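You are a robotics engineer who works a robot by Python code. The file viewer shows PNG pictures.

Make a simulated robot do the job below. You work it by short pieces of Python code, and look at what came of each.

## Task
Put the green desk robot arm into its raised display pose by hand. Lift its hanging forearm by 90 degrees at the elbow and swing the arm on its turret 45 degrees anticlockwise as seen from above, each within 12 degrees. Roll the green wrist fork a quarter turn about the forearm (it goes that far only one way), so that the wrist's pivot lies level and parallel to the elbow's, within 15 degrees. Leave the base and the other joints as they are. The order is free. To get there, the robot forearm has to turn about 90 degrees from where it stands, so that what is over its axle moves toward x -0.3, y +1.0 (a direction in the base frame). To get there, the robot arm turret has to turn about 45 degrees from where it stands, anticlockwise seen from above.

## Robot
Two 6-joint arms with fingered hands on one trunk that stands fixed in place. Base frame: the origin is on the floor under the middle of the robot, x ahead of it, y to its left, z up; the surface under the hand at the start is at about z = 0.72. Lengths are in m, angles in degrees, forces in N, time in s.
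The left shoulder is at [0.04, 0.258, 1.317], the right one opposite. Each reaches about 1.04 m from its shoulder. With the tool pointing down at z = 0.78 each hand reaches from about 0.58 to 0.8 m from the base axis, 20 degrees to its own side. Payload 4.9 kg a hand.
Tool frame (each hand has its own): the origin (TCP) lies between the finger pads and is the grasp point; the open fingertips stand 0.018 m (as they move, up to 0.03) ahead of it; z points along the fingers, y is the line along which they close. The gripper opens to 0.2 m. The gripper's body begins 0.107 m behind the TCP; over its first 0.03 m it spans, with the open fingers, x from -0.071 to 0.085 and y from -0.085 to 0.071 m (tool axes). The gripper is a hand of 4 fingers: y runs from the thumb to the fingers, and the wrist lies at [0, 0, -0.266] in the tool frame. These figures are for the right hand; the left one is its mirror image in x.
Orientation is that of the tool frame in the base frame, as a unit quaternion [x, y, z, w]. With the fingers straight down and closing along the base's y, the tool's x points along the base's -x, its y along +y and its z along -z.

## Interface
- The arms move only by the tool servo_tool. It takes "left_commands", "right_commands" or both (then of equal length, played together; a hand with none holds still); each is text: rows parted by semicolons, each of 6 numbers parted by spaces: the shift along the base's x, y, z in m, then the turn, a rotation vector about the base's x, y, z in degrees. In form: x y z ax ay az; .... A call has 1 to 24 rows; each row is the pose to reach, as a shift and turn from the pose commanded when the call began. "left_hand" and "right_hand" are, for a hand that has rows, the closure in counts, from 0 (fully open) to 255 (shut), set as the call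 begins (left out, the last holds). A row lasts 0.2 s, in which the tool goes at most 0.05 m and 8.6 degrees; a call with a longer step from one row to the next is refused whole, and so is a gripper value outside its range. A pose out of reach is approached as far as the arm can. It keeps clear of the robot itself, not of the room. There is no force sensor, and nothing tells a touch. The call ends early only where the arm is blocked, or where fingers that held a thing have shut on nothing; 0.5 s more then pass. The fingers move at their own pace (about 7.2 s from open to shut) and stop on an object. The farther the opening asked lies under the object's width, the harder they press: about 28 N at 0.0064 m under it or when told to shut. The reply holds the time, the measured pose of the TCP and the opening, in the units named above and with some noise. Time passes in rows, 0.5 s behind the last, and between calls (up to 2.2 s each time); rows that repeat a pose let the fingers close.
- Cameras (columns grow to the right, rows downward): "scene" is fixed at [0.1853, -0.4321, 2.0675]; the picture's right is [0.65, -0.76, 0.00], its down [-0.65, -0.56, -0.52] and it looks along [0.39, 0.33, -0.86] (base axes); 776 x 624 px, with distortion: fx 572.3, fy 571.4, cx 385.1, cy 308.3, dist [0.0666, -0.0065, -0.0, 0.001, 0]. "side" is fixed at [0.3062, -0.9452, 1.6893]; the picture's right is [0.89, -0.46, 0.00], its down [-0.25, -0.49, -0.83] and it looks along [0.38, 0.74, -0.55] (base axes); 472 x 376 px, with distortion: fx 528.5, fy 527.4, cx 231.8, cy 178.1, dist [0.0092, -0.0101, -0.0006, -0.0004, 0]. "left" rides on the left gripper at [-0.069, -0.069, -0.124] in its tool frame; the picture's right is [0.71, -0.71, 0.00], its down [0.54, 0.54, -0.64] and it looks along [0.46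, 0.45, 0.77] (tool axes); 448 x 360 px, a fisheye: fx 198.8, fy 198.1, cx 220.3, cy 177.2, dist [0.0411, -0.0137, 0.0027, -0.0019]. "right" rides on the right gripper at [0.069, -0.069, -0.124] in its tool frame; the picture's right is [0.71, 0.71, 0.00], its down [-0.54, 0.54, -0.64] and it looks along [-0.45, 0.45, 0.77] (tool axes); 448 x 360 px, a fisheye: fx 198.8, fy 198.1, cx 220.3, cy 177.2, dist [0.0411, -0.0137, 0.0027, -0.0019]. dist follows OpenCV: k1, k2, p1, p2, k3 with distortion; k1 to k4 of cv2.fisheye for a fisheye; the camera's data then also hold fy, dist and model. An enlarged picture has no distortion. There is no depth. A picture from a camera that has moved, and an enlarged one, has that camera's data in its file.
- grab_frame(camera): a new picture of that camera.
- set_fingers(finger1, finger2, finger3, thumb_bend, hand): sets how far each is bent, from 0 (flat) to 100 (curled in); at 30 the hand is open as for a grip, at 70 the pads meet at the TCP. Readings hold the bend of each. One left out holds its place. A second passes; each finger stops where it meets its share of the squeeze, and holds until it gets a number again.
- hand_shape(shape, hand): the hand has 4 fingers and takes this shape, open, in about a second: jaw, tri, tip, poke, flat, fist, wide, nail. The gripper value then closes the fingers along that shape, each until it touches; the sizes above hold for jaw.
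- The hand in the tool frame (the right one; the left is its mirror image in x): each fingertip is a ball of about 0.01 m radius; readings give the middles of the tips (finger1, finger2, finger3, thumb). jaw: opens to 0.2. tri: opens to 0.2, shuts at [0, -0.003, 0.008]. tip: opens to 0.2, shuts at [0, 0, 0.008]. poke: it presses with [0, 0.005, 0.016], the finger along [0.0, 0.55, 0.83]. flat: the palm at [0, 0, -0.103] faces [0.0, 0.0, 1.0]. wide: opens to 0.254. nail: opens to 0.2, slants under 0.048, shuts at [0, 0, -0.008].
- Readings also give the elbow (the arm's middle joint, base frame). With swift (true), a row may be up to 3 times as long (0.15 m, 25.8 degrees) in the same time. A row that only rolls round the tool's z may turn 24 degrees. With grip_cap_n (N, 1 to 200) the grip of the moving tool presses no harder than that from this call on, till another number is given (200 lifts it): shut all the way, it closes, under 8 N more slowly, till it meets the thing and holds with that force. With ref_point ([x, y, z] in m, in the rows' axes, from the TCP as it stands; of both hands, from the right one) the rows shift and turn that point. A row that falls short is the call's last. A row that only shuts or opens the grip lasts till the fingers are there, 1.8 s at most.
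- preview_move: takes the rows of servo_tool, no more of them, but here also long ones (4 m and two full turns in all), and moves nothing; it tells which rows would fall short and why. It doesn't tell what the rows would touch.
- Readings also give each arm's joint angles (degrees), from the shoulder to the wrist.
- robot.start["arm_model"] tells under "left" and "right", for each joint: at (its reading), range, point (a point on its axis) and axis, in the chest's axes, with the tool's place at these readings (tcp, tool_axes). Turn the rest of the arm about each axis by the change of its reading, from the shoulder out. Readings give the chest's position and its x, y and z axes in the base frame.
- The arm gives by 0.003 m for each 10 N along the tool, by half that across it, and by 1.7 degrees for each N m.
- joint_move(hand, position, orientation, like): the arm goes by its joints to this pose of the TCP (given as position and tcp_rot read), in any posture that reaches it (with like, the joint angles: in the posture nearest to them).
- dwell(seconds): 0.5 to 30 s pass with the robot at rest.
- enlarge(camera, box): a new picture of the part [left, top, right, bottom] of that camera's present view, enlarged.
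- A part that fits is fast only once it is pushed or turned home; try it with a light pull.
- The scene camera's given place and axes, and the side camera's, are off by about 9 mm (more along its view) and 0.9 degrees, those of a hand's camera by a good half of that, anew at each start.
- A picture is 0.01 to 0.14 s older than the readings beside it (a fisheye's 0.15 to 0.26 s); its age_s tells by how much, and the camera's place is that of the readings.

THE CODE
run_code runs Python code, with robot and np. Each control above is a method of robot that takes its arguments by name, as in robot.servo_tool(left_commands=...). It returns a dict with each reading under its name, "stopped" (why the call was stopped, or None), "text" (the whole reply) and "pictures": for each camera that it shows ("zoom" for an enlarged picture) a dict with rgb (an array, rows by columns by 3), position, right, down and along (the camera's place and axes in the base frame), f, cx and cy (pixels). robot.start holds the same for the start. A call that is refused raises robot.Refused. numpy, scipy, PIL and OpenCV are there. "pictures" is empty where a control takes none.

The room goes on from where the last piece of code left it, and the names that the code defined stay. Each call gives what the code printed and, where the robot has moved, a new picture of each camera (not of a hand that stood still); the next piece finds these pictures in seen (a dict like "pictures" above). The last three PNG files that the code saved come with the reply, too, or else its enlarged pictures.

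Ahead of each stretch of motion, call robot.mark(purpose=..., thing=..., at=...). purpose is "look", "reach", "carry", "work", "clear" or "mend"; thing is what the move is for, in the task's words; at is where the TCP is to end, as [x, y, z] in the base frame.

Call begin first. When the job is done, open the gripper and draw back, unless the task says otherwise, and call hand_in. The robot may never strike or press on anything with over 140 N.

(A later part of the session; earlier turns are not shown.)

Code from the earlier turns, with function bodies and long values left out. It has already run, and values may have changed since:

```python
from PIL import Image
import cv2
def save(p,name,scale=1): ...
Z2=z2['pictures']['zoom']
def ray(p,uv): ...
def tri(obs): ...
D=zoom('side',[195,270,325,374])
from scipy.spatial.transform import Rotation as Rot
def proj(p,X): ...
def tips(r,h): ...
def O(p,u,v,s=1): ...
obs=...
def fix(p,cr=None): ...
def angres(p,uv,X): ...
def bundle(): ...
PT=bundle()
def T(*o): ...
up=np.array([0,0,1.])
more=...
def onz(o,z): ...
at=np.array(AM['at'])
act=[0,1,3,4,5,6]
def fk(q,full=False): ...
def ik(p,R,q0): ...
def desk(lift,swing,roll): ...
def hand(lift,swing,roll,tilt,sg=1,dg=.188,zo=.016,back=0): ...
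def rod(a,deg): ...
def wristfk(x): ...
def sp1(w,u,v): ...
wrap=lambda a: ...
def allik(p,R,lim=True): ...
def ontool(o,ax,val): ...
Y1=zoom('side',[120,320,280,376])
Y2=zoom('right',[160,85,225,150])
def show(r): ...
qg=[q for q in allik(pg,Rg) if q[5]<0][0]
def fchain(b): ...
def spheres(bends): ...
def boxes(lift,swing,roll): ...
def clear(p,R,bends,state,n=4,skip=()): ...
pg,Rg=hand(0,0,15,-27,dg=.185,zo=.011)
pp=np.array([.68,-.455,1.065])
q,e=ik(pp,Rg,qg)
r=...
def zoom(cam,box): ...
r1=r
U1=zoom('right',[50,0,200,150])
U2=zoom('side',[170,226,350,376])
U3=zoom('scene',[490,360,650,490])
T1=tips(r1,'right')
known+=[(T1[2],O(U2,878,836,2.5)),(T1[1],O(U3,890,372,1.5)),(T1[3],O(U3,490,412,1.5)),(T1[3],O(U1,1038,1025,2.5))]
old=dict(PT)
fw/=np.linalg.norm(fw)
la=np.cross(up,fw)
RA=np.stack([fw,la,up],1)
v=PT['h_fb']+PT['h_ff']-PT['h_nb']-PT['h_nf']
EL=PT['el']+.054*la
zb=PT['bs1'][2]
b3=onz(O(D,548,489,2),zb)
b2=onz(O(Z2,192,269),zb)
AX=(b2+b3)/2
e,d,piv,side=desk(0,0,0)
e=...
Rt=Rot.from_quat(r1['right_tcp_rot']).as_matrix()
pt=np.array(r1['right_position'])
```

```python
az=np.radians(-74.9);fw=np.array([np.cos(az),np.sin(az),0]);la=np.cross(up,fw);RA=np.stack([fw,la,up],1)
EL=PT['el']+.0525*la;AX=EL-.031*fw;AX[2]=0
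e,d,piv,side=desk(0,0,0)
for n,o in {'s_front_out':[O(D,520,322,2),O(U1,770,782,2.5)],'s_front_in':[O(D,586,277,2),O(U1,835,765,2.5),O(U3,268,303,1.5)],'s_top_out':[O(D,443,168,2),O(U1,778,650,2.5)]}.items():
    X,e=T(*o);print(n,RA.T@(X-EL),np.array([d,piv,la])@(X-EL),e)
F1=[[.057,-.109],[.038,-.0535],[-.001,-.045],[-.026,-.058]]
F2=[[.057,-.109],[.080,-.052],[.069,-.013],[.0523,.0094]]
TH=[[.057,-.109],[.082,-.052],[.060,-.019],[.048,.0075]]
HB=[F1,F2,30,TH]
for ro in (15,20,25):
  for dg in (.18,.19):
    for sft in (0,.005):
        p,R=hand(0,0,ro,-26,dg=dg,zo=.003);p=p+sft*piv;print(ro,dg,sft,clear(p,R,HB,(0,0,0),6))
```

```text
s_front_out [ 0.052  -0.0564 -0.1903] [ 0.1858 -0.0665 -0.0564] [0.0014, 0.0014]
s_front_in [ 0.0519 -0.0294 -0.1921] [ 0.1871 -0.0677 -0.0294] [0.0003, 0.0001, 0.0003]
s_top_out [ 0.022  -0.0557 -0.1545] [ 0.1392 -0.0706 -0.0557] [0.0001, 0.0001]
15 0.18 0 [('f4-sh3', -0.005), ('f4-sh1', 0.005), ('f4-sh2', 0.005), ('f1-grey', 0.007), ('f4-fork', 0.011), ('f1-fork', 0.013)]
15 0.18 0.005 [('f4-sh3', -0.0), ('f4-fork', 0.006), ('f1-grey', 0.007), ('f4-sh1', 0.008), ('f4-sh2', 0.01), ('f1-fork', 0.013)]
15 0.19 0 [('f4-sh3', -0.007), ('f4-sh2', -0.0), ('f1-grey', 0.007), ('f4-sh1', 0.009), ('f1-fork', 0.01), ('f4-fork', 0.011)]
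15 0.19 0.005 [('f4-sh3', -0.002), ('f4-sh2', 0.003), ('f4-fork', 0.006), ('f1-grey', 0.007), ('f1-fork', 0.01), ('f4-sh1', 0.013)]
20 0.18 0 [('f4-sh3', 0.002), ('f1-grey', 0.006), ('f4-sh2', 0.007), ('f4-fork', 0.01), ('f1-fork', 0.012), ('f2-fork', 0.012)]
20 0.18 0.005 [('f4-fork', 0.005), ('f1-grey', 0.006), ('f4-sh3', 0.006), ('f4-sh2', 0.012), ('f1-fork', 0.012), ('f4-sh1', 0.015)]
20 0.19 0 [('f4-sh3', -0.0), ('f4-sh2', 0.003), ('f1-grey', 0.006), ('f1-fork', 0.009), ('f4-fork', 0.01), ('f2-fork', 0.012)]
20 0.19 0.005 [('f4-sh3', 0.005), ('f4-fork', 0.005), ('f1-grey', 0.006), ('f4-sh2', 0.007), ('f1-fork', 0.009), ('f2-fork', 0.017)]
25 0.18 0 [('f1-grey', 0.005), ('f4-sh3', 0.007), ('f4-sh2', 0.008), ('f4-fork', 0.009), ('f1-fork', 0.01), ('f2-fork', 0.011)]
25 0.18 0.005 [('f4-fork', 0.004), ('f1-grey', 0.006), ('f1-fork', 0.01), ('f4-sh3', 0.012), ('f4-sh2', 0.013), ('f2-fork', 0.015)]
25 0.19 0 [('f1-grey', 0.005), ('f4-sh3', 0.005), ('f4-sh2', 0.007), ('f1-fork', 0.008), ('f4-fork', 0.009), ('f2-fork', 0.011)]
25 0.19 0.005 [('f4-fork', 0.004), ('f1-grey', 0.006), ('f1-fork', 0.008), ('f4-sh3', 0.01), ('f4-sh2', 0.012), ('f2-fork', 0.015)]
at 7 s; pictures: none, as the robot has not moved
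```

```python
from scipy.spatial.transform import Slerp
from scipy.interpolate import PchipInterpolator
CP=np.array([0,-.0125,.003]);DG=.181
def hand2(lift,swing,roll,tilt,off=(0,0,0),c=None,dg=None):
    c=CP if c is None else c;dg=DG if dg is None else dg
    _,R=hand(lift,swing,roll,tilt);e,d,n,s0=desk(lift,swing,0)
    return e+dg*d-R@c+off[0]*d+off[1]*n-off[2]*s0,R
cmd=[pp.copy(),Rg.copy()]
def rows(poses):
    return '; '.join(' '.join(f'{v:.5f}' for v in [*(p-cmd[0]),*np.degrees(Rot.from_matrix(R@cmd[1].T).as_rotvec())]) for p,R in poses)
def go(poses,**kw):
    global r
    r=robot.servo_tool(right_commands=rows(poses),**kw)
    cmd[0],cmd[1]=poses[-1][0].copy(),poses[-1][1].copy()
    show(r)
    print('err',np.array(r['right_position'])-cmd[0],np.degrees((Rot.from_quat(r['right_tcp_rot'])*Rot.from_matrix(cmd[1]).inv()).as_rotvec()))
    return r
def through(ws,n):
    P=np.array([w[0] for w in ws]);Rs=Rot.from_matrix(np.array([w[1] for w in ws]))
    seg=np.maximum(np.linalg.norm(np.diff(P,axis=0),axis=1),.2*(Rs[1:]*Rs[:-1].inv()).magnitude())
    s=np.concatenate([[0],np.cumsum(seg)]);s/=s[-1]
    u=np.linspace(0,1,n+1)[1:];u=np.clip(.5*u+.5*(3*u*u-2*u**3),0,1)
    return list(zip(PchipInterpolator(s,P)(u),Slerp(s,Rs)(u).as_matrix()))
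RO,TI=21,-22
w1=hand2(0,0,RO,TI,(-.03,.012,-.06));w2=hand2(0,0,RO,TI,(-.012,-.003,-.03));w3=hand2(0,0,RO,TI,(-.003,-.004,-.01));w4=hand2(0,0,RO,TI,(0,-.0025,0))
path1=through([tuple(cmd),w1,w2],9);path2=through([w2,w3,w4],4)
q=np.array(r1['right_joint angles'])
for p,R in path1+path2:
    q,e=ik(p,R,q);print(p.round(3),q[act].round(),clear(p,R,HB,(0,0,0),4))
F2c=[[.057,-.109],[.0715,-.051],[.048,-.016],[.023,-.003]]
HC=[F1,F2c,30,TH];sk=[('f2','fork'),('f4','fork')]
for st in [(0,0,0),(15,0,0),(30,0,0),(60,0,0),(90,0,0),(90,22,0),(90,45,0),(90,45,25),(90,45,45),(90,45,70),(90,45,90)]:
    p,R=hand2(st[0],st[1],RO+st[2],TI);q,e=ik(p,R,q);print(st,q[act].round(),round(e,4),clear(p,R,HC,st,4,sk))
print(robot.preview_move(right_commands=rows(path1+path2+[hand2(a,b,RO+c,TI) for a,b,c in [(30,0,0),(60,0,0),(90,0,0),(90,22,0),(90,45,0),(90,45,30),(90,45,60),(90,45,90),(90,45,100)]]))['text'])
```

```text
[ 0.68  -0.449  1.055] [ -1.  63. 110.  66. -46.  74.] [('f3-toytop', 0.044), ('f4-house3', 0.068), ('f4-house1', 0.073), ('f4-black', 0.074)]
[ 0.682 -0.441  1.041] [ -1.  59. 110.  66. -46.  70.] [('f3-toytop', 0.033), ('f3-toyplate', 0.063), ('f4-house3', 0.069), ('f4-black', 0.07)]
[ 0.685 -0.433  1.025] [  0.  55. 108.  67. -47.  65.] [('f3-toytop', 0.021), ('f3-toyplate', 0.053), ('base3-toytop', 0.06), ('f4-house2', 0.063)]
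[ 0.689 -0.425  1.01 ] [  1.  51. 106.  68. -48.  60.] [('f3-toytop', 0.015), ('base3-toytop', 0.044), ('f3-toyplate', 0.046), ('base3-toyplate', 0.055)]
[ 0.695 -0.417  0.994] [  2.  47. 104.  70. -49.  55.] [('f3-toytop', 0.015), ('base3-toytop', 0.028), ('base3-toyplate', 0.041), ('f3-toyplate', 0.042)]
[ 0.702 -0.411  0.981] [  4.  44. 102.  72. -50.  50.] [('base3-toytop', 0.016), ('f3-toytop', 0.017), ('base3-toyplate', 0.032), ('f4-sh3', 0.039)]
[ 0.711 -0.406  0.969] [  5.  41.  99.  71. -51.  48.] [('base3-toytop', 0.011), ('f3-toytop', 0.023), ('f4-sh3', 0.027), ('f2-fork', 0.028)]
[ 0.723 -0.402  0.961] [  7.  38.  97.  70. -52.  46.] [('base3-toytop', 0.015), ('f4-fork', 0.02), ('f4-sh3', 0.021), ('f2-fork', 0.022)]
[ 0.732 -0.4    0.955] [  9.  36.  95.  70. -53.  44.] [('f4-fork', 0.013), ('f4-sh3', 0.017), ('f4-sh2', 0.019), ('f2-fork', 0.019)]
[ 0.738 -0.399  0.952] [ 10.  35.  94.  70. -53.  43.] [('f4-fork', 0.009), ('f4-sh3', 0.015), ('f4-sh2', 0.017), ('f2-fork', 0.018)]
[ 0.747 -0.399  0.949] [ 12.  33.  92.  69. -54.  42.] [('f4-fork', 0.004), ('f4-sh3', 0.013), ('f4-sh2', 0.015), ('f2-fork', 0.018)]
[ 0.756 -0.399  0.946] [ 13.  32.  90.  69. -54.  40.] [('f4-fork', 0.002), ('f4-sh3', 0.011), ('f1-grey', 0.013), ('f1-fork', 0.014)]
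[ 0.763 -0.399  0.946] [ 14.  31.  88.  69. -55.  40.] [('f4-fork', 0.001), ('f1-grey', 0.007), ('f1-fork', 0.008), ('f3-tool', 0.008)]
(0, 0, 0) [ 14.  31.  88.  69. -55.  40.] 0.0 [('f3-tool', 0.008), ('f1-fork', 0.008), ('f1-grey', 0.009), ('f4-sh3', 0.013)]
(15, 0, 0) [ 16.  33.  91.  59. -55.  37.] 0.0 [('f3-tool', 0.008), ('f1-fork', 0.008), ('f1-grey', 0.009), ('f2-grey', 0.017)]
(30, 0, 0) [ 17.  34.  95.  48. -56.  34.] 0.0 [('f3-tool', 0.008), ('f1-fork', 0.008), ('f1-grey', 0.009), ('f2-grey', 0.017)]
(60, 0, 0) [ 18.  31. 103.  27. -58.  23.] 0.0 [('f3-tool', 0.008), ('f1-fork', 0.008), ('f1-grey', 0.009), ('f2-grey', 0.017)]
(90, 0, 0) [ 18.  22. 110.   6. -54.   1.] 0.0 [('f3-tool', 0.008), ('f1-fork', 0.008), ('f1-grey', 0.009), ('f2-grey', 0.017)]
(90, 22, 0) [ 25.  29.  97.  47. -40. -35.] 0.0 [('f3-tool', 0.008), ('f1-fork', 0.008), ('f1-grey', 0.009), ('f2-grey', 0.017)]
(90, 45, 0) [ 39.  26.  75.  94. -54. -76.] 0.0 [('f3-tool', 0.008), ('f1-fork', 0.008), ('f1-grey', 0.009), ('f2-grey', 0.017)]
(90, 45, 25) [ 41.  19.  86.  53. -68. -48.] 0.0 [('f3-tool', 0.008), ('f1-fork', 0.008), ('f1-grey', 0.01), ('f2-grey', 0.014)]
(90, 45, 45) [ 46.   8.  86.  28. -83. -41.] 0.0 [('f3-tool', 0.008), ('f1-fork', 0.008), ('f2-grey', 0.014), ('f1-grey', 0.014)]
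(90, 45, 70) [ 53.  -4.  75.  -3. -92. -38.] 0.0 [('f3-tool', 0.008), ('f1-fork', 0.008), ('f1-grey', 0.012), ('f2-grey', 0.017)]
(90, 45, 90) [ 61.  -9.  56. -25. -95. -31.] 0.0 [('f3-tool', 0.008), ('f1-fork', 0.008), ('f1-grey', 0.009), ('f2-grey', 0.017)]
every row is in reach
right fingertips at the last pose, as now bent (base frame): [[0.878, -0.299, 1.233], [0.926, -0.318, 1.161], [0.955, -0.361, 1.27], [0.857, -0.376, 1.204]]
at 7 s; pictures: scene, side
```

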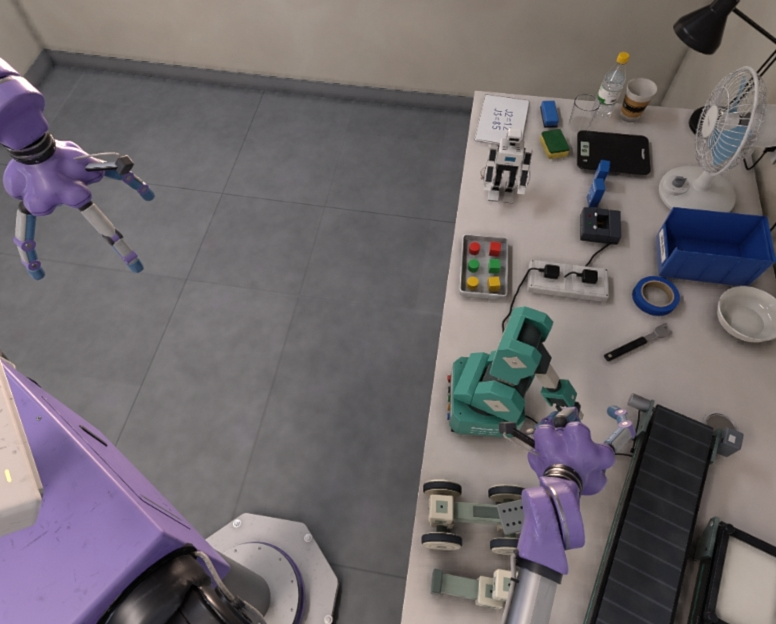

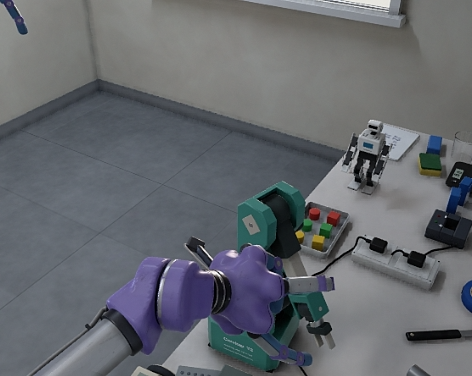

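```python
print(T(O(Y1,779,838,2.5),O(Y2,408,715,2)),T(O(Y1,976,920,2.5),O(Y2,198,769,2)))
RO,TI=20,-24
w1=hand2(0,0,RO,TI,(-.04,.014,-.042));w2=hand2(0,0,RO,TI,(-.014,-.004,-.024))
path1=through([tuple(cmd),w1,w2],8)
mn=9
for p,R in path1:
    c=clear(p,R,HB,(0,0,0),4);mn=min(mn,c[0][1]);print(p.round(3),c)
if mn>.007: go(path1)
```

```text
(array([ 0.5487, -0.4648,  0.965 ]), [0.0003, 0.0003]) (array([ 0.576 , -0.5034,  0.9667]), [0.0004, 0.0004])
[ 0.684 -0.446  1.057] [('f3-toytop', 0.046), ('f4-house3', 0.063), ('f4-house1', 0.068), ('f4-black', 0.069)]
[ 0.69  -0.434  1.045] [('f3-toytop', 0.039), ('f4-house3', 0.058), ('f4-black', 0.059), ('f4-house2', 0.063)]
[ 0.697 -0.421  1.031] [('f3-toytop', 0.032), ('f4-house2', 0.05), ('f4-grey', 0.051), ('f4-black', 0.052)]
[ 0.706 -0.411  1.014] [('f3-toytop', 0.033), ('f1-house3', 0.039), ('f4-house2', 0.04), ('f4-grey', 0.041)]
[ 0.714 -0.404  0.997] [('f1-house3', 0.03), ('f4-grey', 0.031), ('f4-fork', 0.034), ('f1-house1', 0.035)]
[ 0.723 -0.399  0.981] [('f4-fork', 0.02), ('f4-grey', 0.024), ('f1-house3', 0.029), ('base3-toytop', 0.031)]
[ 0.731 -0.397  0.967] [('f4-fork', 0.01), ('f4-grey', 0.021), ('f4-sh3', 0.023), ('f2-fork', 0.024)]
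[ 0.737 -0.396  0.956] [('f4-fork', 0.008), ('f4-sh3', 0.016), ('f4-sh2', 0.019), ('f2-fork', 0.019)]
clock 9.3
stopped None
right_position [0.7386, -0.3951, 0.9564]
right_tcp_rot [0.77, 0.405, 0.484, 0.095]
right_finger_gap 0.0702
right_bend [100.0, 53.0, 30.0, 55.0]
right_fingertips [[-0.0257, 0.0001, -0.0576], [0.0, 0.0523, 0.0094], [-0.109, -0.0003, 0.008], [-0.0011, -0.0479, 0.0075]]
right_joint angles [10.3, 33.5, 0.0, 95.5, 64.7, -55.5, 48.0]
err [0.0018 0.0013 0.0001] [0.0012 0.0801 0.0125]
at 9 s; pictures: scene, right, side
```

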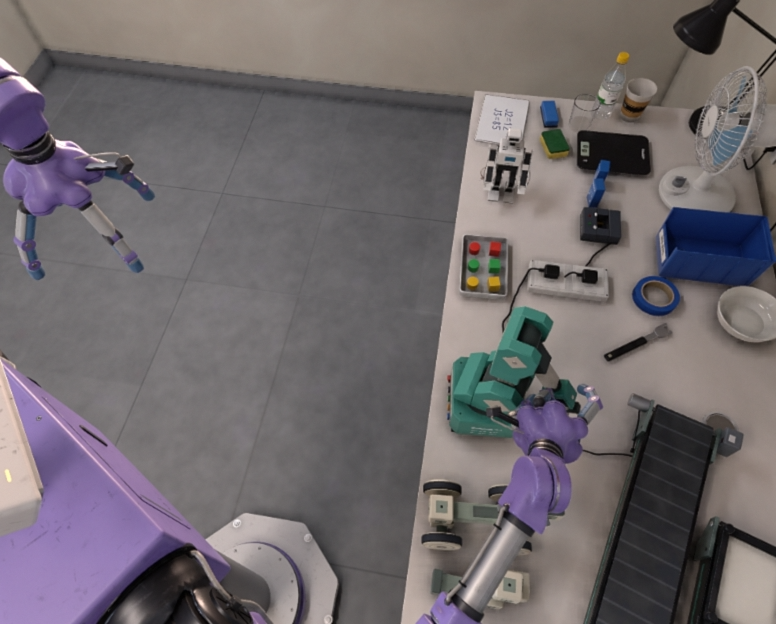

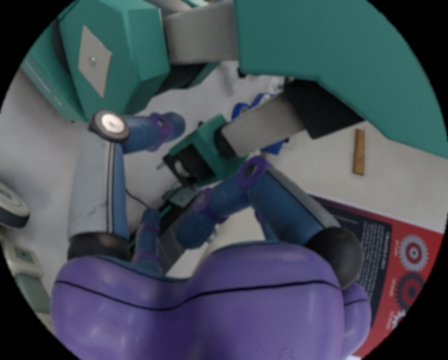

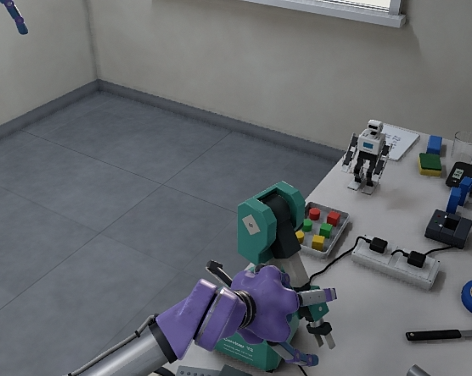

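```python
import itertools
def overlay(z,state,name,s=2,parts=('fork','grey','black'),rr=None,extra=None):
    im=np.array(Image.fromarray(z['rgb'].astype(np.uint8)).resize((int(z['rgb'].shape[1]*s),int(z['rgb'].shape[0]*s)),Image.LANCZOS));p=fix(z)
    pr=lambda X:np.round((proj(p,X)+.5)*s-.5).astype(int)
    Bx=boxes(*state)
    for nm in parts:
        c,Rb,h=Bx[nm];sg=np.array(list(itertools.product((-1,1),repeat=3)));uv=pr(c+(sg*h)@Rb.T)
        for i in range(8):
            for j in range(i):
                if np.abs(sg[i]-sg[j]).sum()==2: cv2.line(im,tuple(map(int,uv[i])),tuple(map(int,uv[j])),(255,255,0),1)
    if rr is not None:
        for u in pr(tips(rr,'right')): cv2.circle(im,tuple(map(int,u)),4,(255,0,0),1)
    if extra is not None:
        for u in pr(np.array(extra)): cv2.circle(im,tuple(map(int,u)),4,(255,0,255),1)
    Image.fromarray(im).save(name)
ex=[PT[k] for k in ('sh','el','wr','bs1','bs2')]
V1=zoom('right',[110,60,280,230]);overlay(V1,(0,0,0),'v1.png',2.5,rr=r,extra=ex)
V2=zoom('side',[230,256,380,376]);overlay(V2,(0,0,0),'v2.png',2,rr=r,extra=ex)
V3=zoom('scene',[440,320,610,460]);overlay(V3,(0,0,0),'v3.png',1.5,rr=r,extra=ex)
```

```text
at 9 s; pictures: v1.png, v2.png, v3.png
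```

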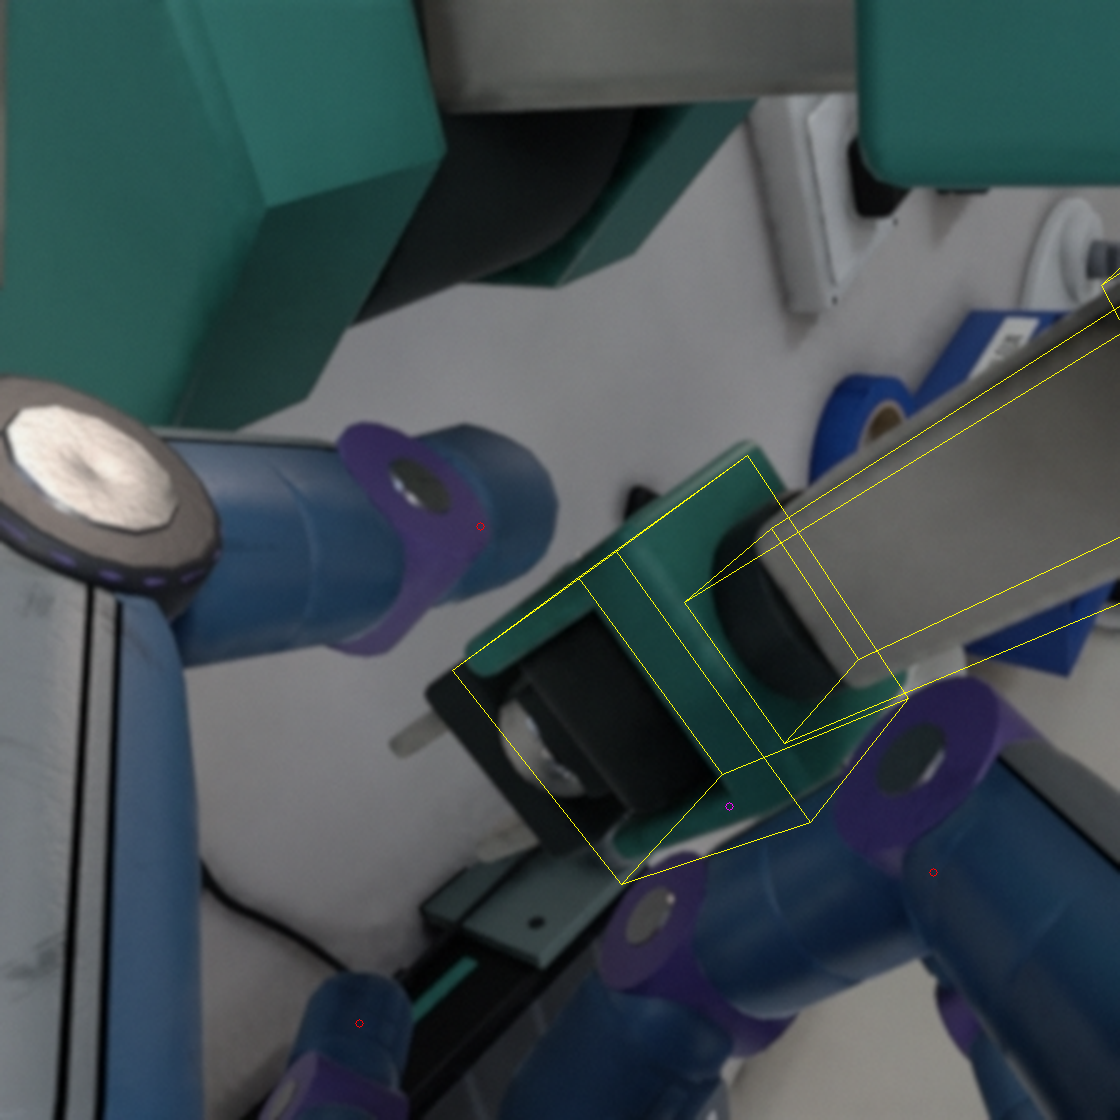

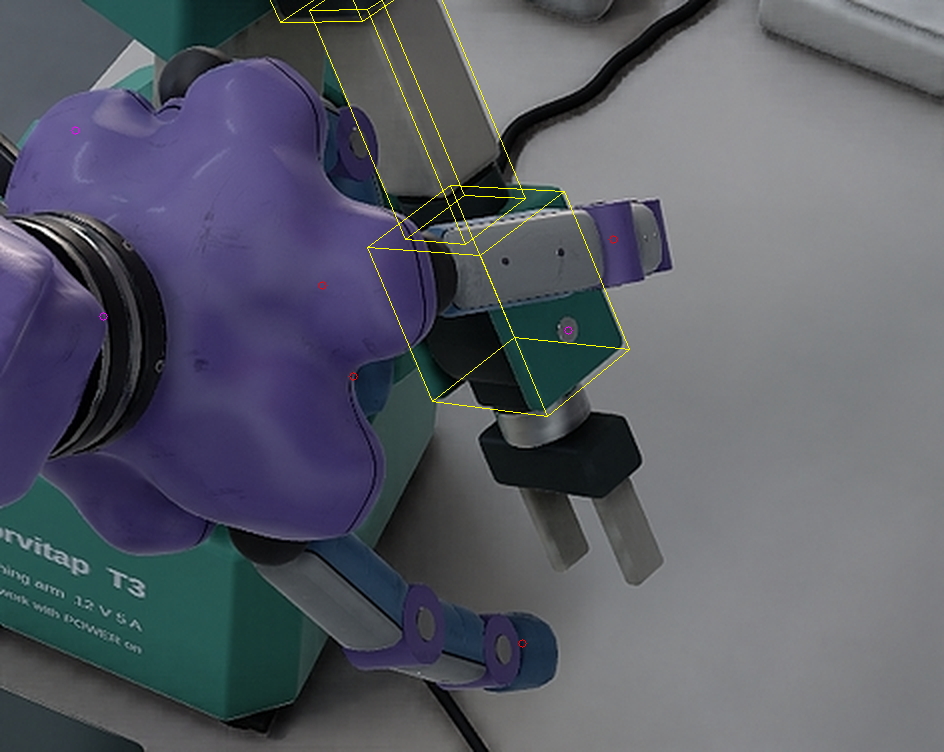

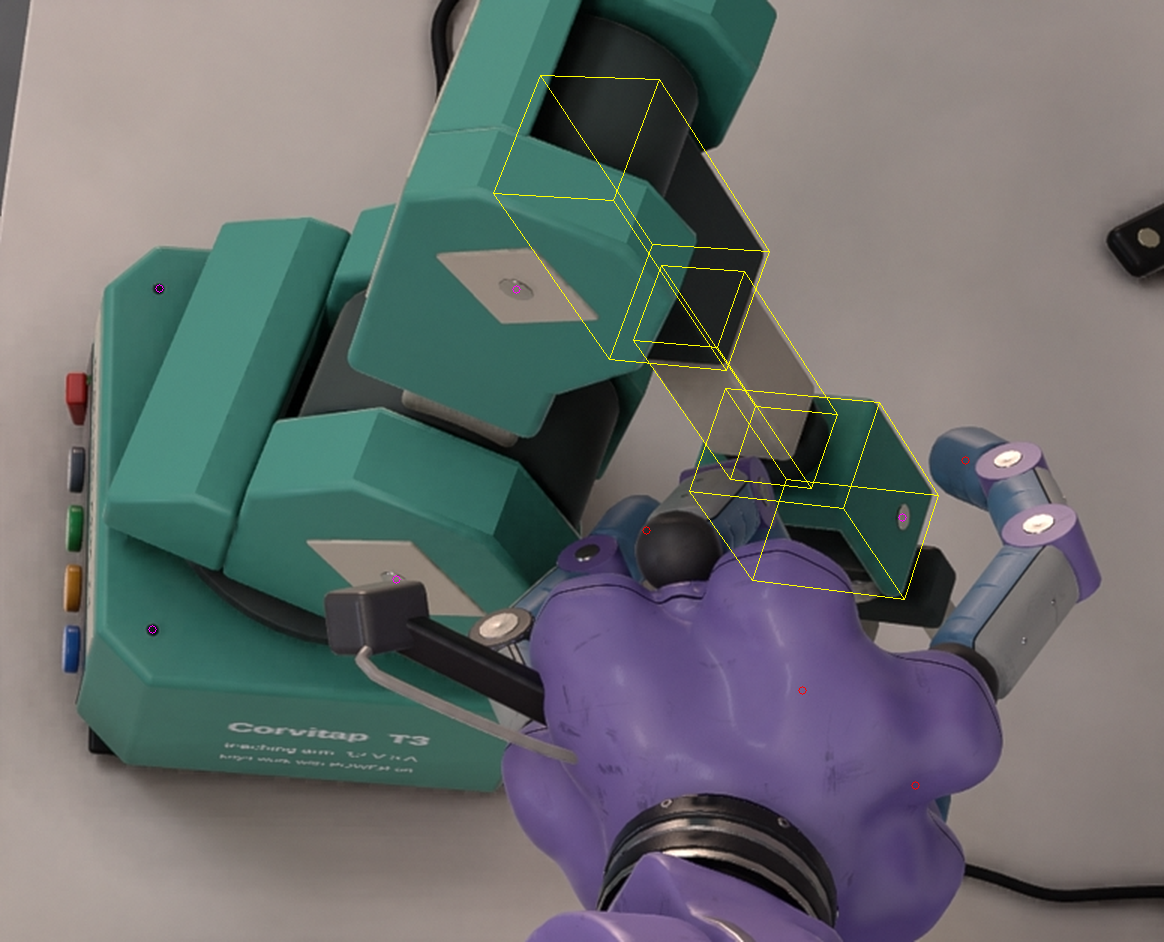

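```python
w3=hand2(0,0,RO,TI,(-.004,-.004,-.011));w4=hand2(0,0,RO,TI,(0,-.003,-.002))
go(through([tuple(cmd),w3,w4],3))
r=robot.set_fingers(finger2=68,thumb_bend=58,hand='right');show(r)
def rel(r,state):
    e,d,piv,side=desk(*state);t=tips(r,'right')[[1,3]]-e
    print('f2,thumb in fork (d,piv,side):',(t@np.stack([d,piv,side],1)).round(4).tolist())
rel(r,(0,0,0))
V1=zoom('right',[110,60,280,230]);overlay(V1,(0,0,0),'v1.png',2,rr=r,parts=('fork',))
V2=zoom('side',[230,256,380,376]);overlay(V2,(0,0,0),'v2.png',2,rr=r,extra=ex,parts=('fork',))
V3=zoom('scene',[440,320,610,460]);overlay(V3,(0,0,0),'v3.png',1.3,rr=r,extra=ex,parts=('fork',))
```

```text
clock 10.2
stopped None
right_position [0.7614, -0.3992, 0.9454]
right_tcp_rot [0.77, 0.405, 0.484, 0.094]
right_finger_gap 0.0702
right_bend [100.0, 53.0, 30.0, 55.0]
right_fingertips [[-0.0257, 0.0001, -0.0576], [0.0, 0.0523, 0.0094], [-0.109, -0.0003, 0.008], [-0.0011, -0.0479, 0.0075]]
right_joint angles [14.0, 30.5, 0.0, 90.0, 64.8, -55.6, 43.8]
err [ 0.001  0.    -0.   ] [0.0894 0.1265 0.068 ]
clock 11.4
stopped None
right_position [0.7611, -0.3987, 0.9453]
right_tcp_rot [0.77, 0.405, 0.485, 0.094]
right_finger_gap 0.067
right_bend [100.0, 60.0, 30.0, 57.0]
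right_fingertips [[-0.0257, 0.0001, -0.0576], [0.0004, 0.0319, 0.0134], [-0.109, -0.0003, 0.008], [0.0002, -0.042, 0.0082]]
right_joint angles [13.9, 30.5, 0.0, 90.1, 64.6, -55.6, 43.9]
f2,thumb in fork (d,piv,side): [[0.1848, 0.035, -0.0231], [0.1827, -0.0327, 0.0068]]
at 11 s; pictures: scene, right, side, v1.png, v2.png, v3.png
```

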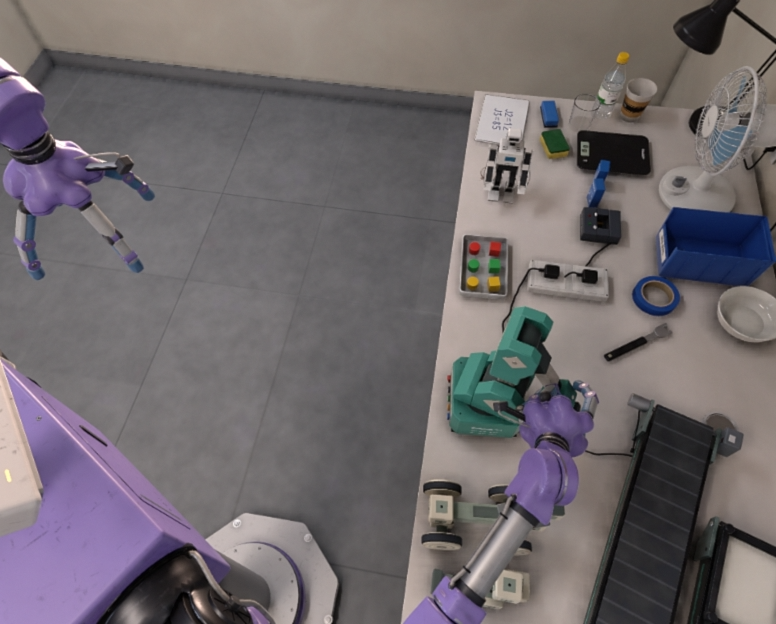

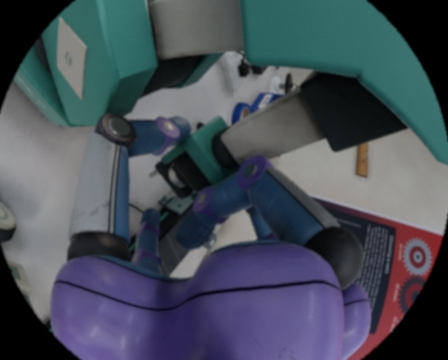

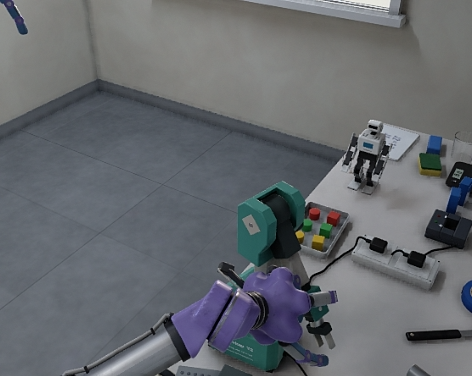

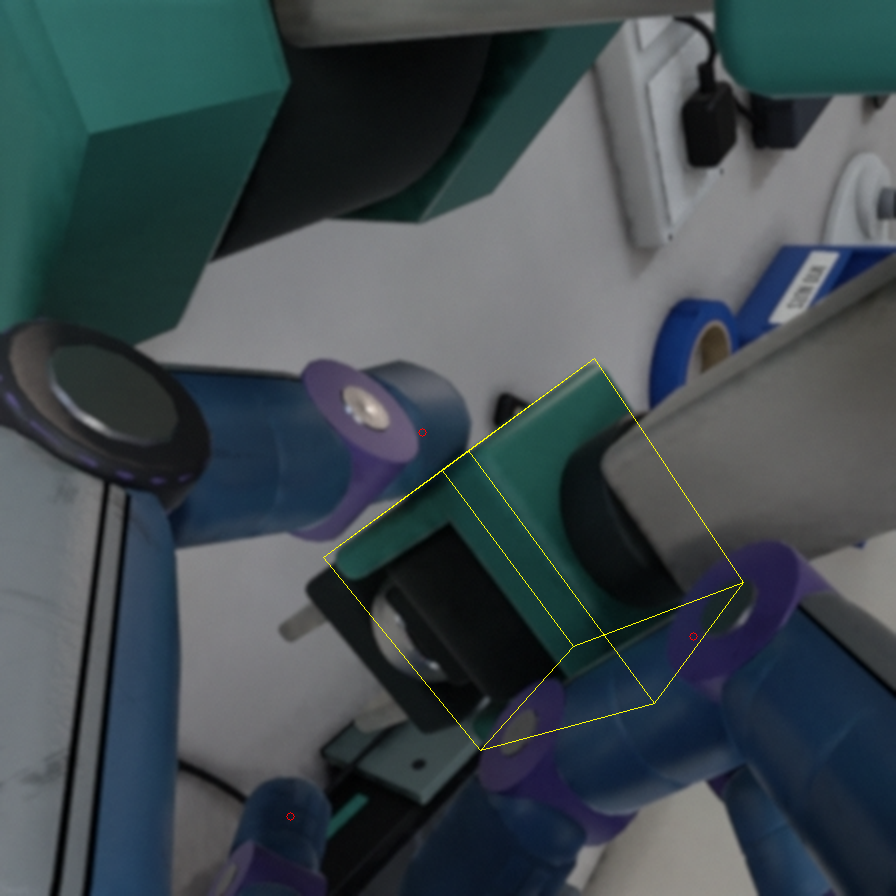

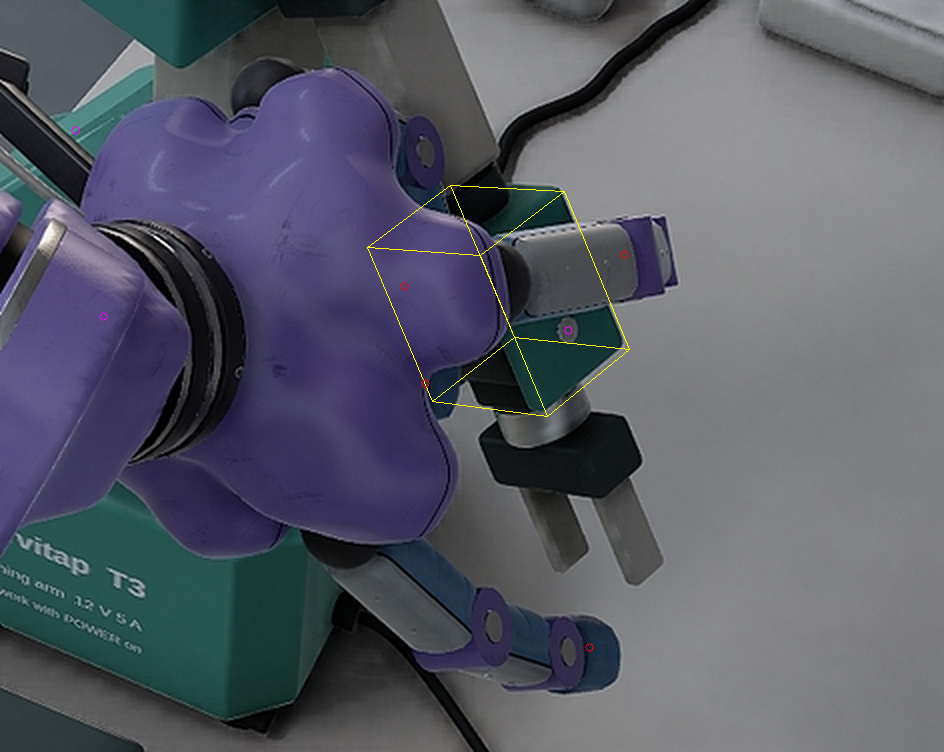

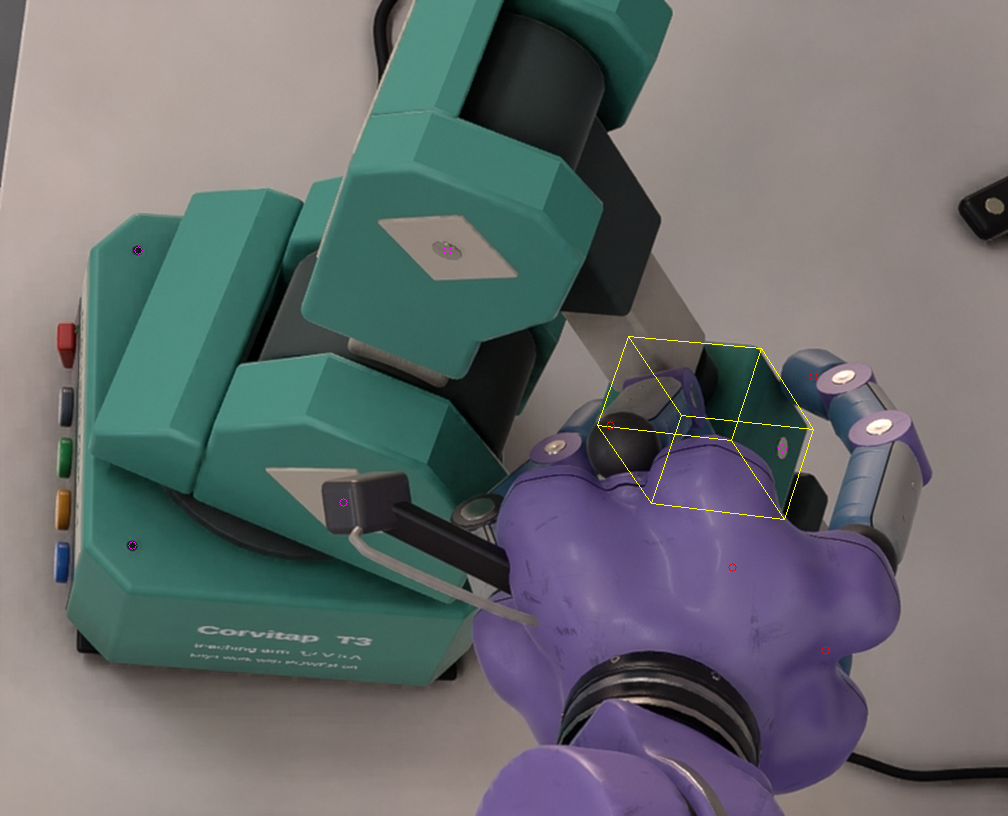

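```python
r=robot.dwell(seconds=0.8);show(r);rel(r,(0,0,0))
V1=zoom('right',[110,60,280,230]);overlay(V1,(0,0,0),'v1.png',2,rr=r,parts=('fork',))
V3=zoom('scene',[510,350,610,432]);overlay(V3,(0,0,0),'v3.png',1.3,rr=r,extra=ex,parts=('fork',))
```

```text
clock 12.2
stopped None
right_position [0.7605, -0.3993, 0.9465]
right_tcp_rot [0.77, 0.404, 0.485, 0.097]
right_finger_gap 0.0679
right_bend [100.0, 60.0, 30.0, 57.0]
right_fingertips [[-0.0257, 0.0001, -0.0576], [-0.0003, 0.0288, 0.014], [-0.109, -0.0003, 0.008], [0.0001, -0.0435, 0.0083]]
right_joint angles [13.9, 30.5, 0.0, 90.2, 64.5, -55.4, 44.0]
f2,thumb in fork (d,piv,side): [[0.1849, 0.0332, -0.0215], [0.1823, -0.0331, 0.0078]]
at 12 s; pictures: scene, side, v1.png, v3.png
```

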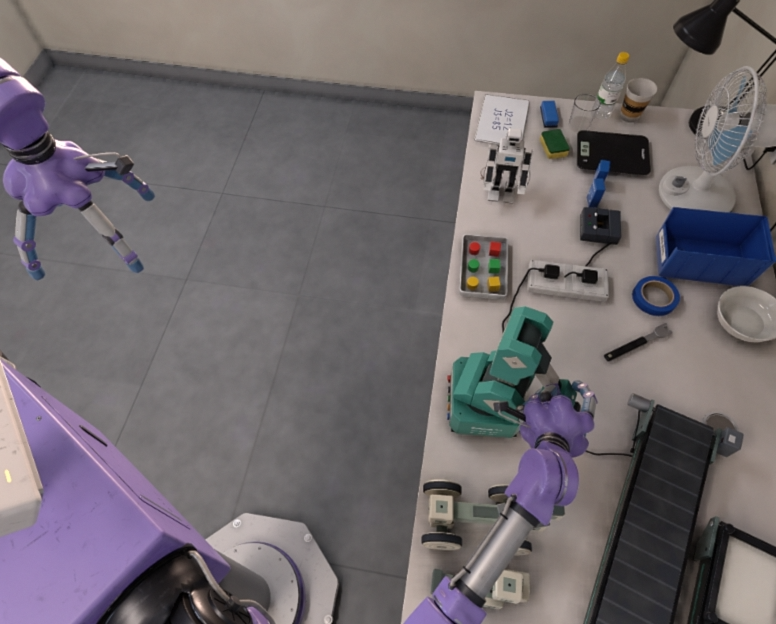

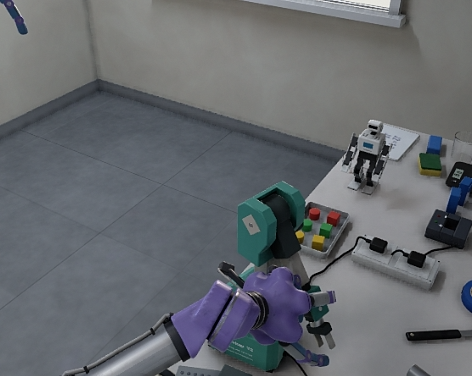

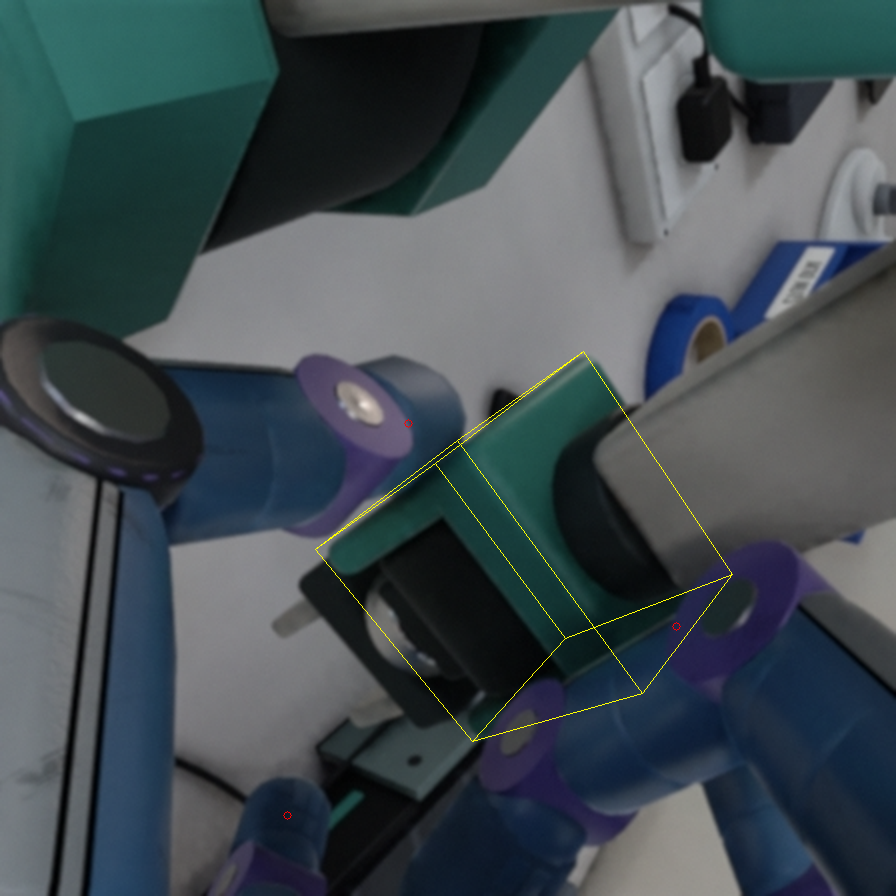

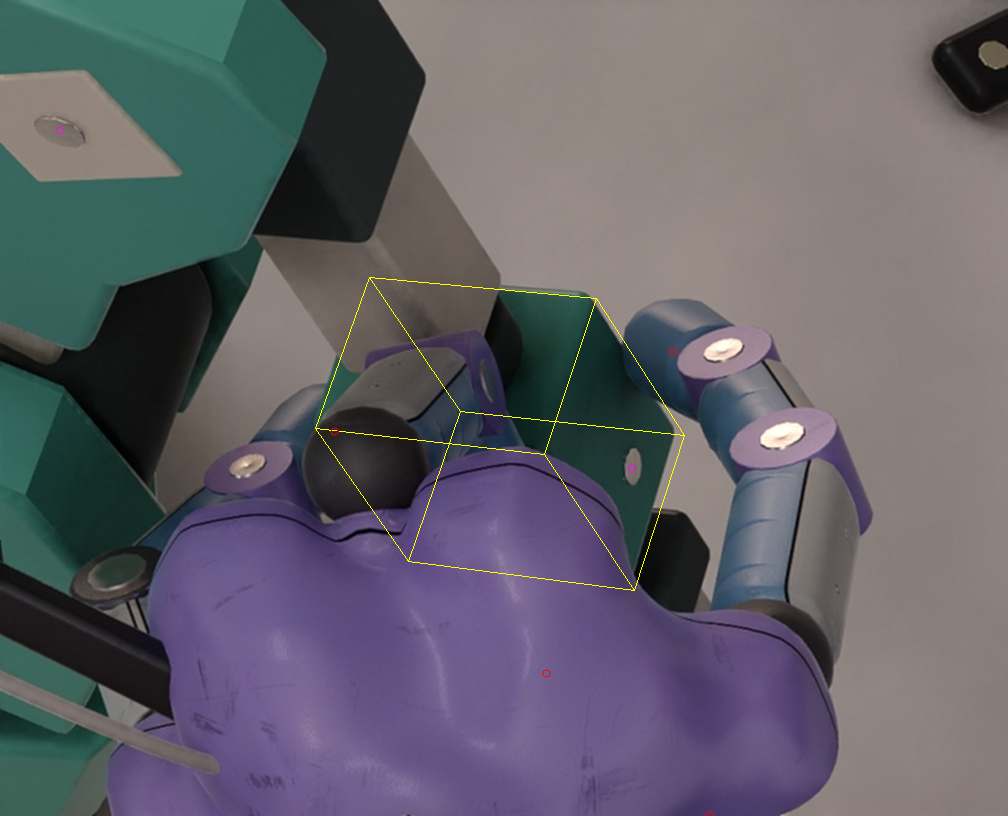

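```python
def forkframe(st):
    e,d,piv,side=desk(*st);return e,np.stack([d,-side,piv],1)
def attach(st):
    global Hrel
    e,Rk=forkframe(st);Hrel=(Rk.T@(cmd[0]-e),Rk.T@cmd[1])
def follow(st):
    e,Rk=forkframe(st);return e+Rk@Hrel[0],Rk@Hrel[1]
def ease(n):
    u=np.linspace(0,1,n+1)[1:];return .5*u+.5*(3*u*u-2*u**3)
def arc(a,b,n): return [follow(np.array(a)+(np.array(b)-a)*u) for u in ease(n)]
def marks(st):
    Rz=Rot.from_rotvec(up*np.radians(st[1])).as_matrix()
    return [AX+Rz@(PT[k]-AX) for k in ('sh','el','h_fb','h_ff','h_nb','h_nf')]+[PT['bs1'],PT['bs2'],b3]
def look(st,sb=[170,130,420,376],cb=[440,280,660,460]):
    global V1,V2,V3
    V1=zoom('right',[110,60,280,230]);overlay(V1,st,'v1.png',2,rr=r,parts=('fork',))
    V2=zoom('side',sb);overlay(V2,st,'v2.png',2.5,rr=r,extra=marks(st),parts=('fork','black'))
    V3=zoom('scene',cb);overlay(V3,st,'v3.png',1.5,rr=r,extra=marks(st),parts=('fork','black'))
attach((0,0,0))
robot.mark(purpose='work',thing='robot forearm',at=follow((90,0,0))[0].round(3).tolist())
go(arc((0,0,0),(30,0,0),8));rel(r,(30,0,0));look((30,0,0))
```

```text
clock 14.1
stopped None
right_position [0.7748, -0.4528, 1.0193]
right_tcp_rot [0.686, 0.507, 0.42, 0.311]
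right_finger_gap 0.066
right_bend [100.0, 61.0, 30.0, 56.0]
right_fingertips [[-0.0257, 0.0001, -0.0576], [-0.0001, 0.0289, 0.0136], [-0.109, -0.0003, 0.008], [0.0011, -0.0408, 0.0066]]
right_joint angles [15.6, 32.7, 0.0, 96.4, 44.2, -56.1, 36.7]
err [-0.0002  0.0005 -0.0006] [ 0.0328 -0.0577  0.2387]
f2,thumb in fork (d,piv,side): [[0.1851, 0.0318, -0.0212], [0.1813, -0.0317, 0.0082]]
at 14 s; pictures: scene, right, side, v1.png, v2.png, v3.png
```

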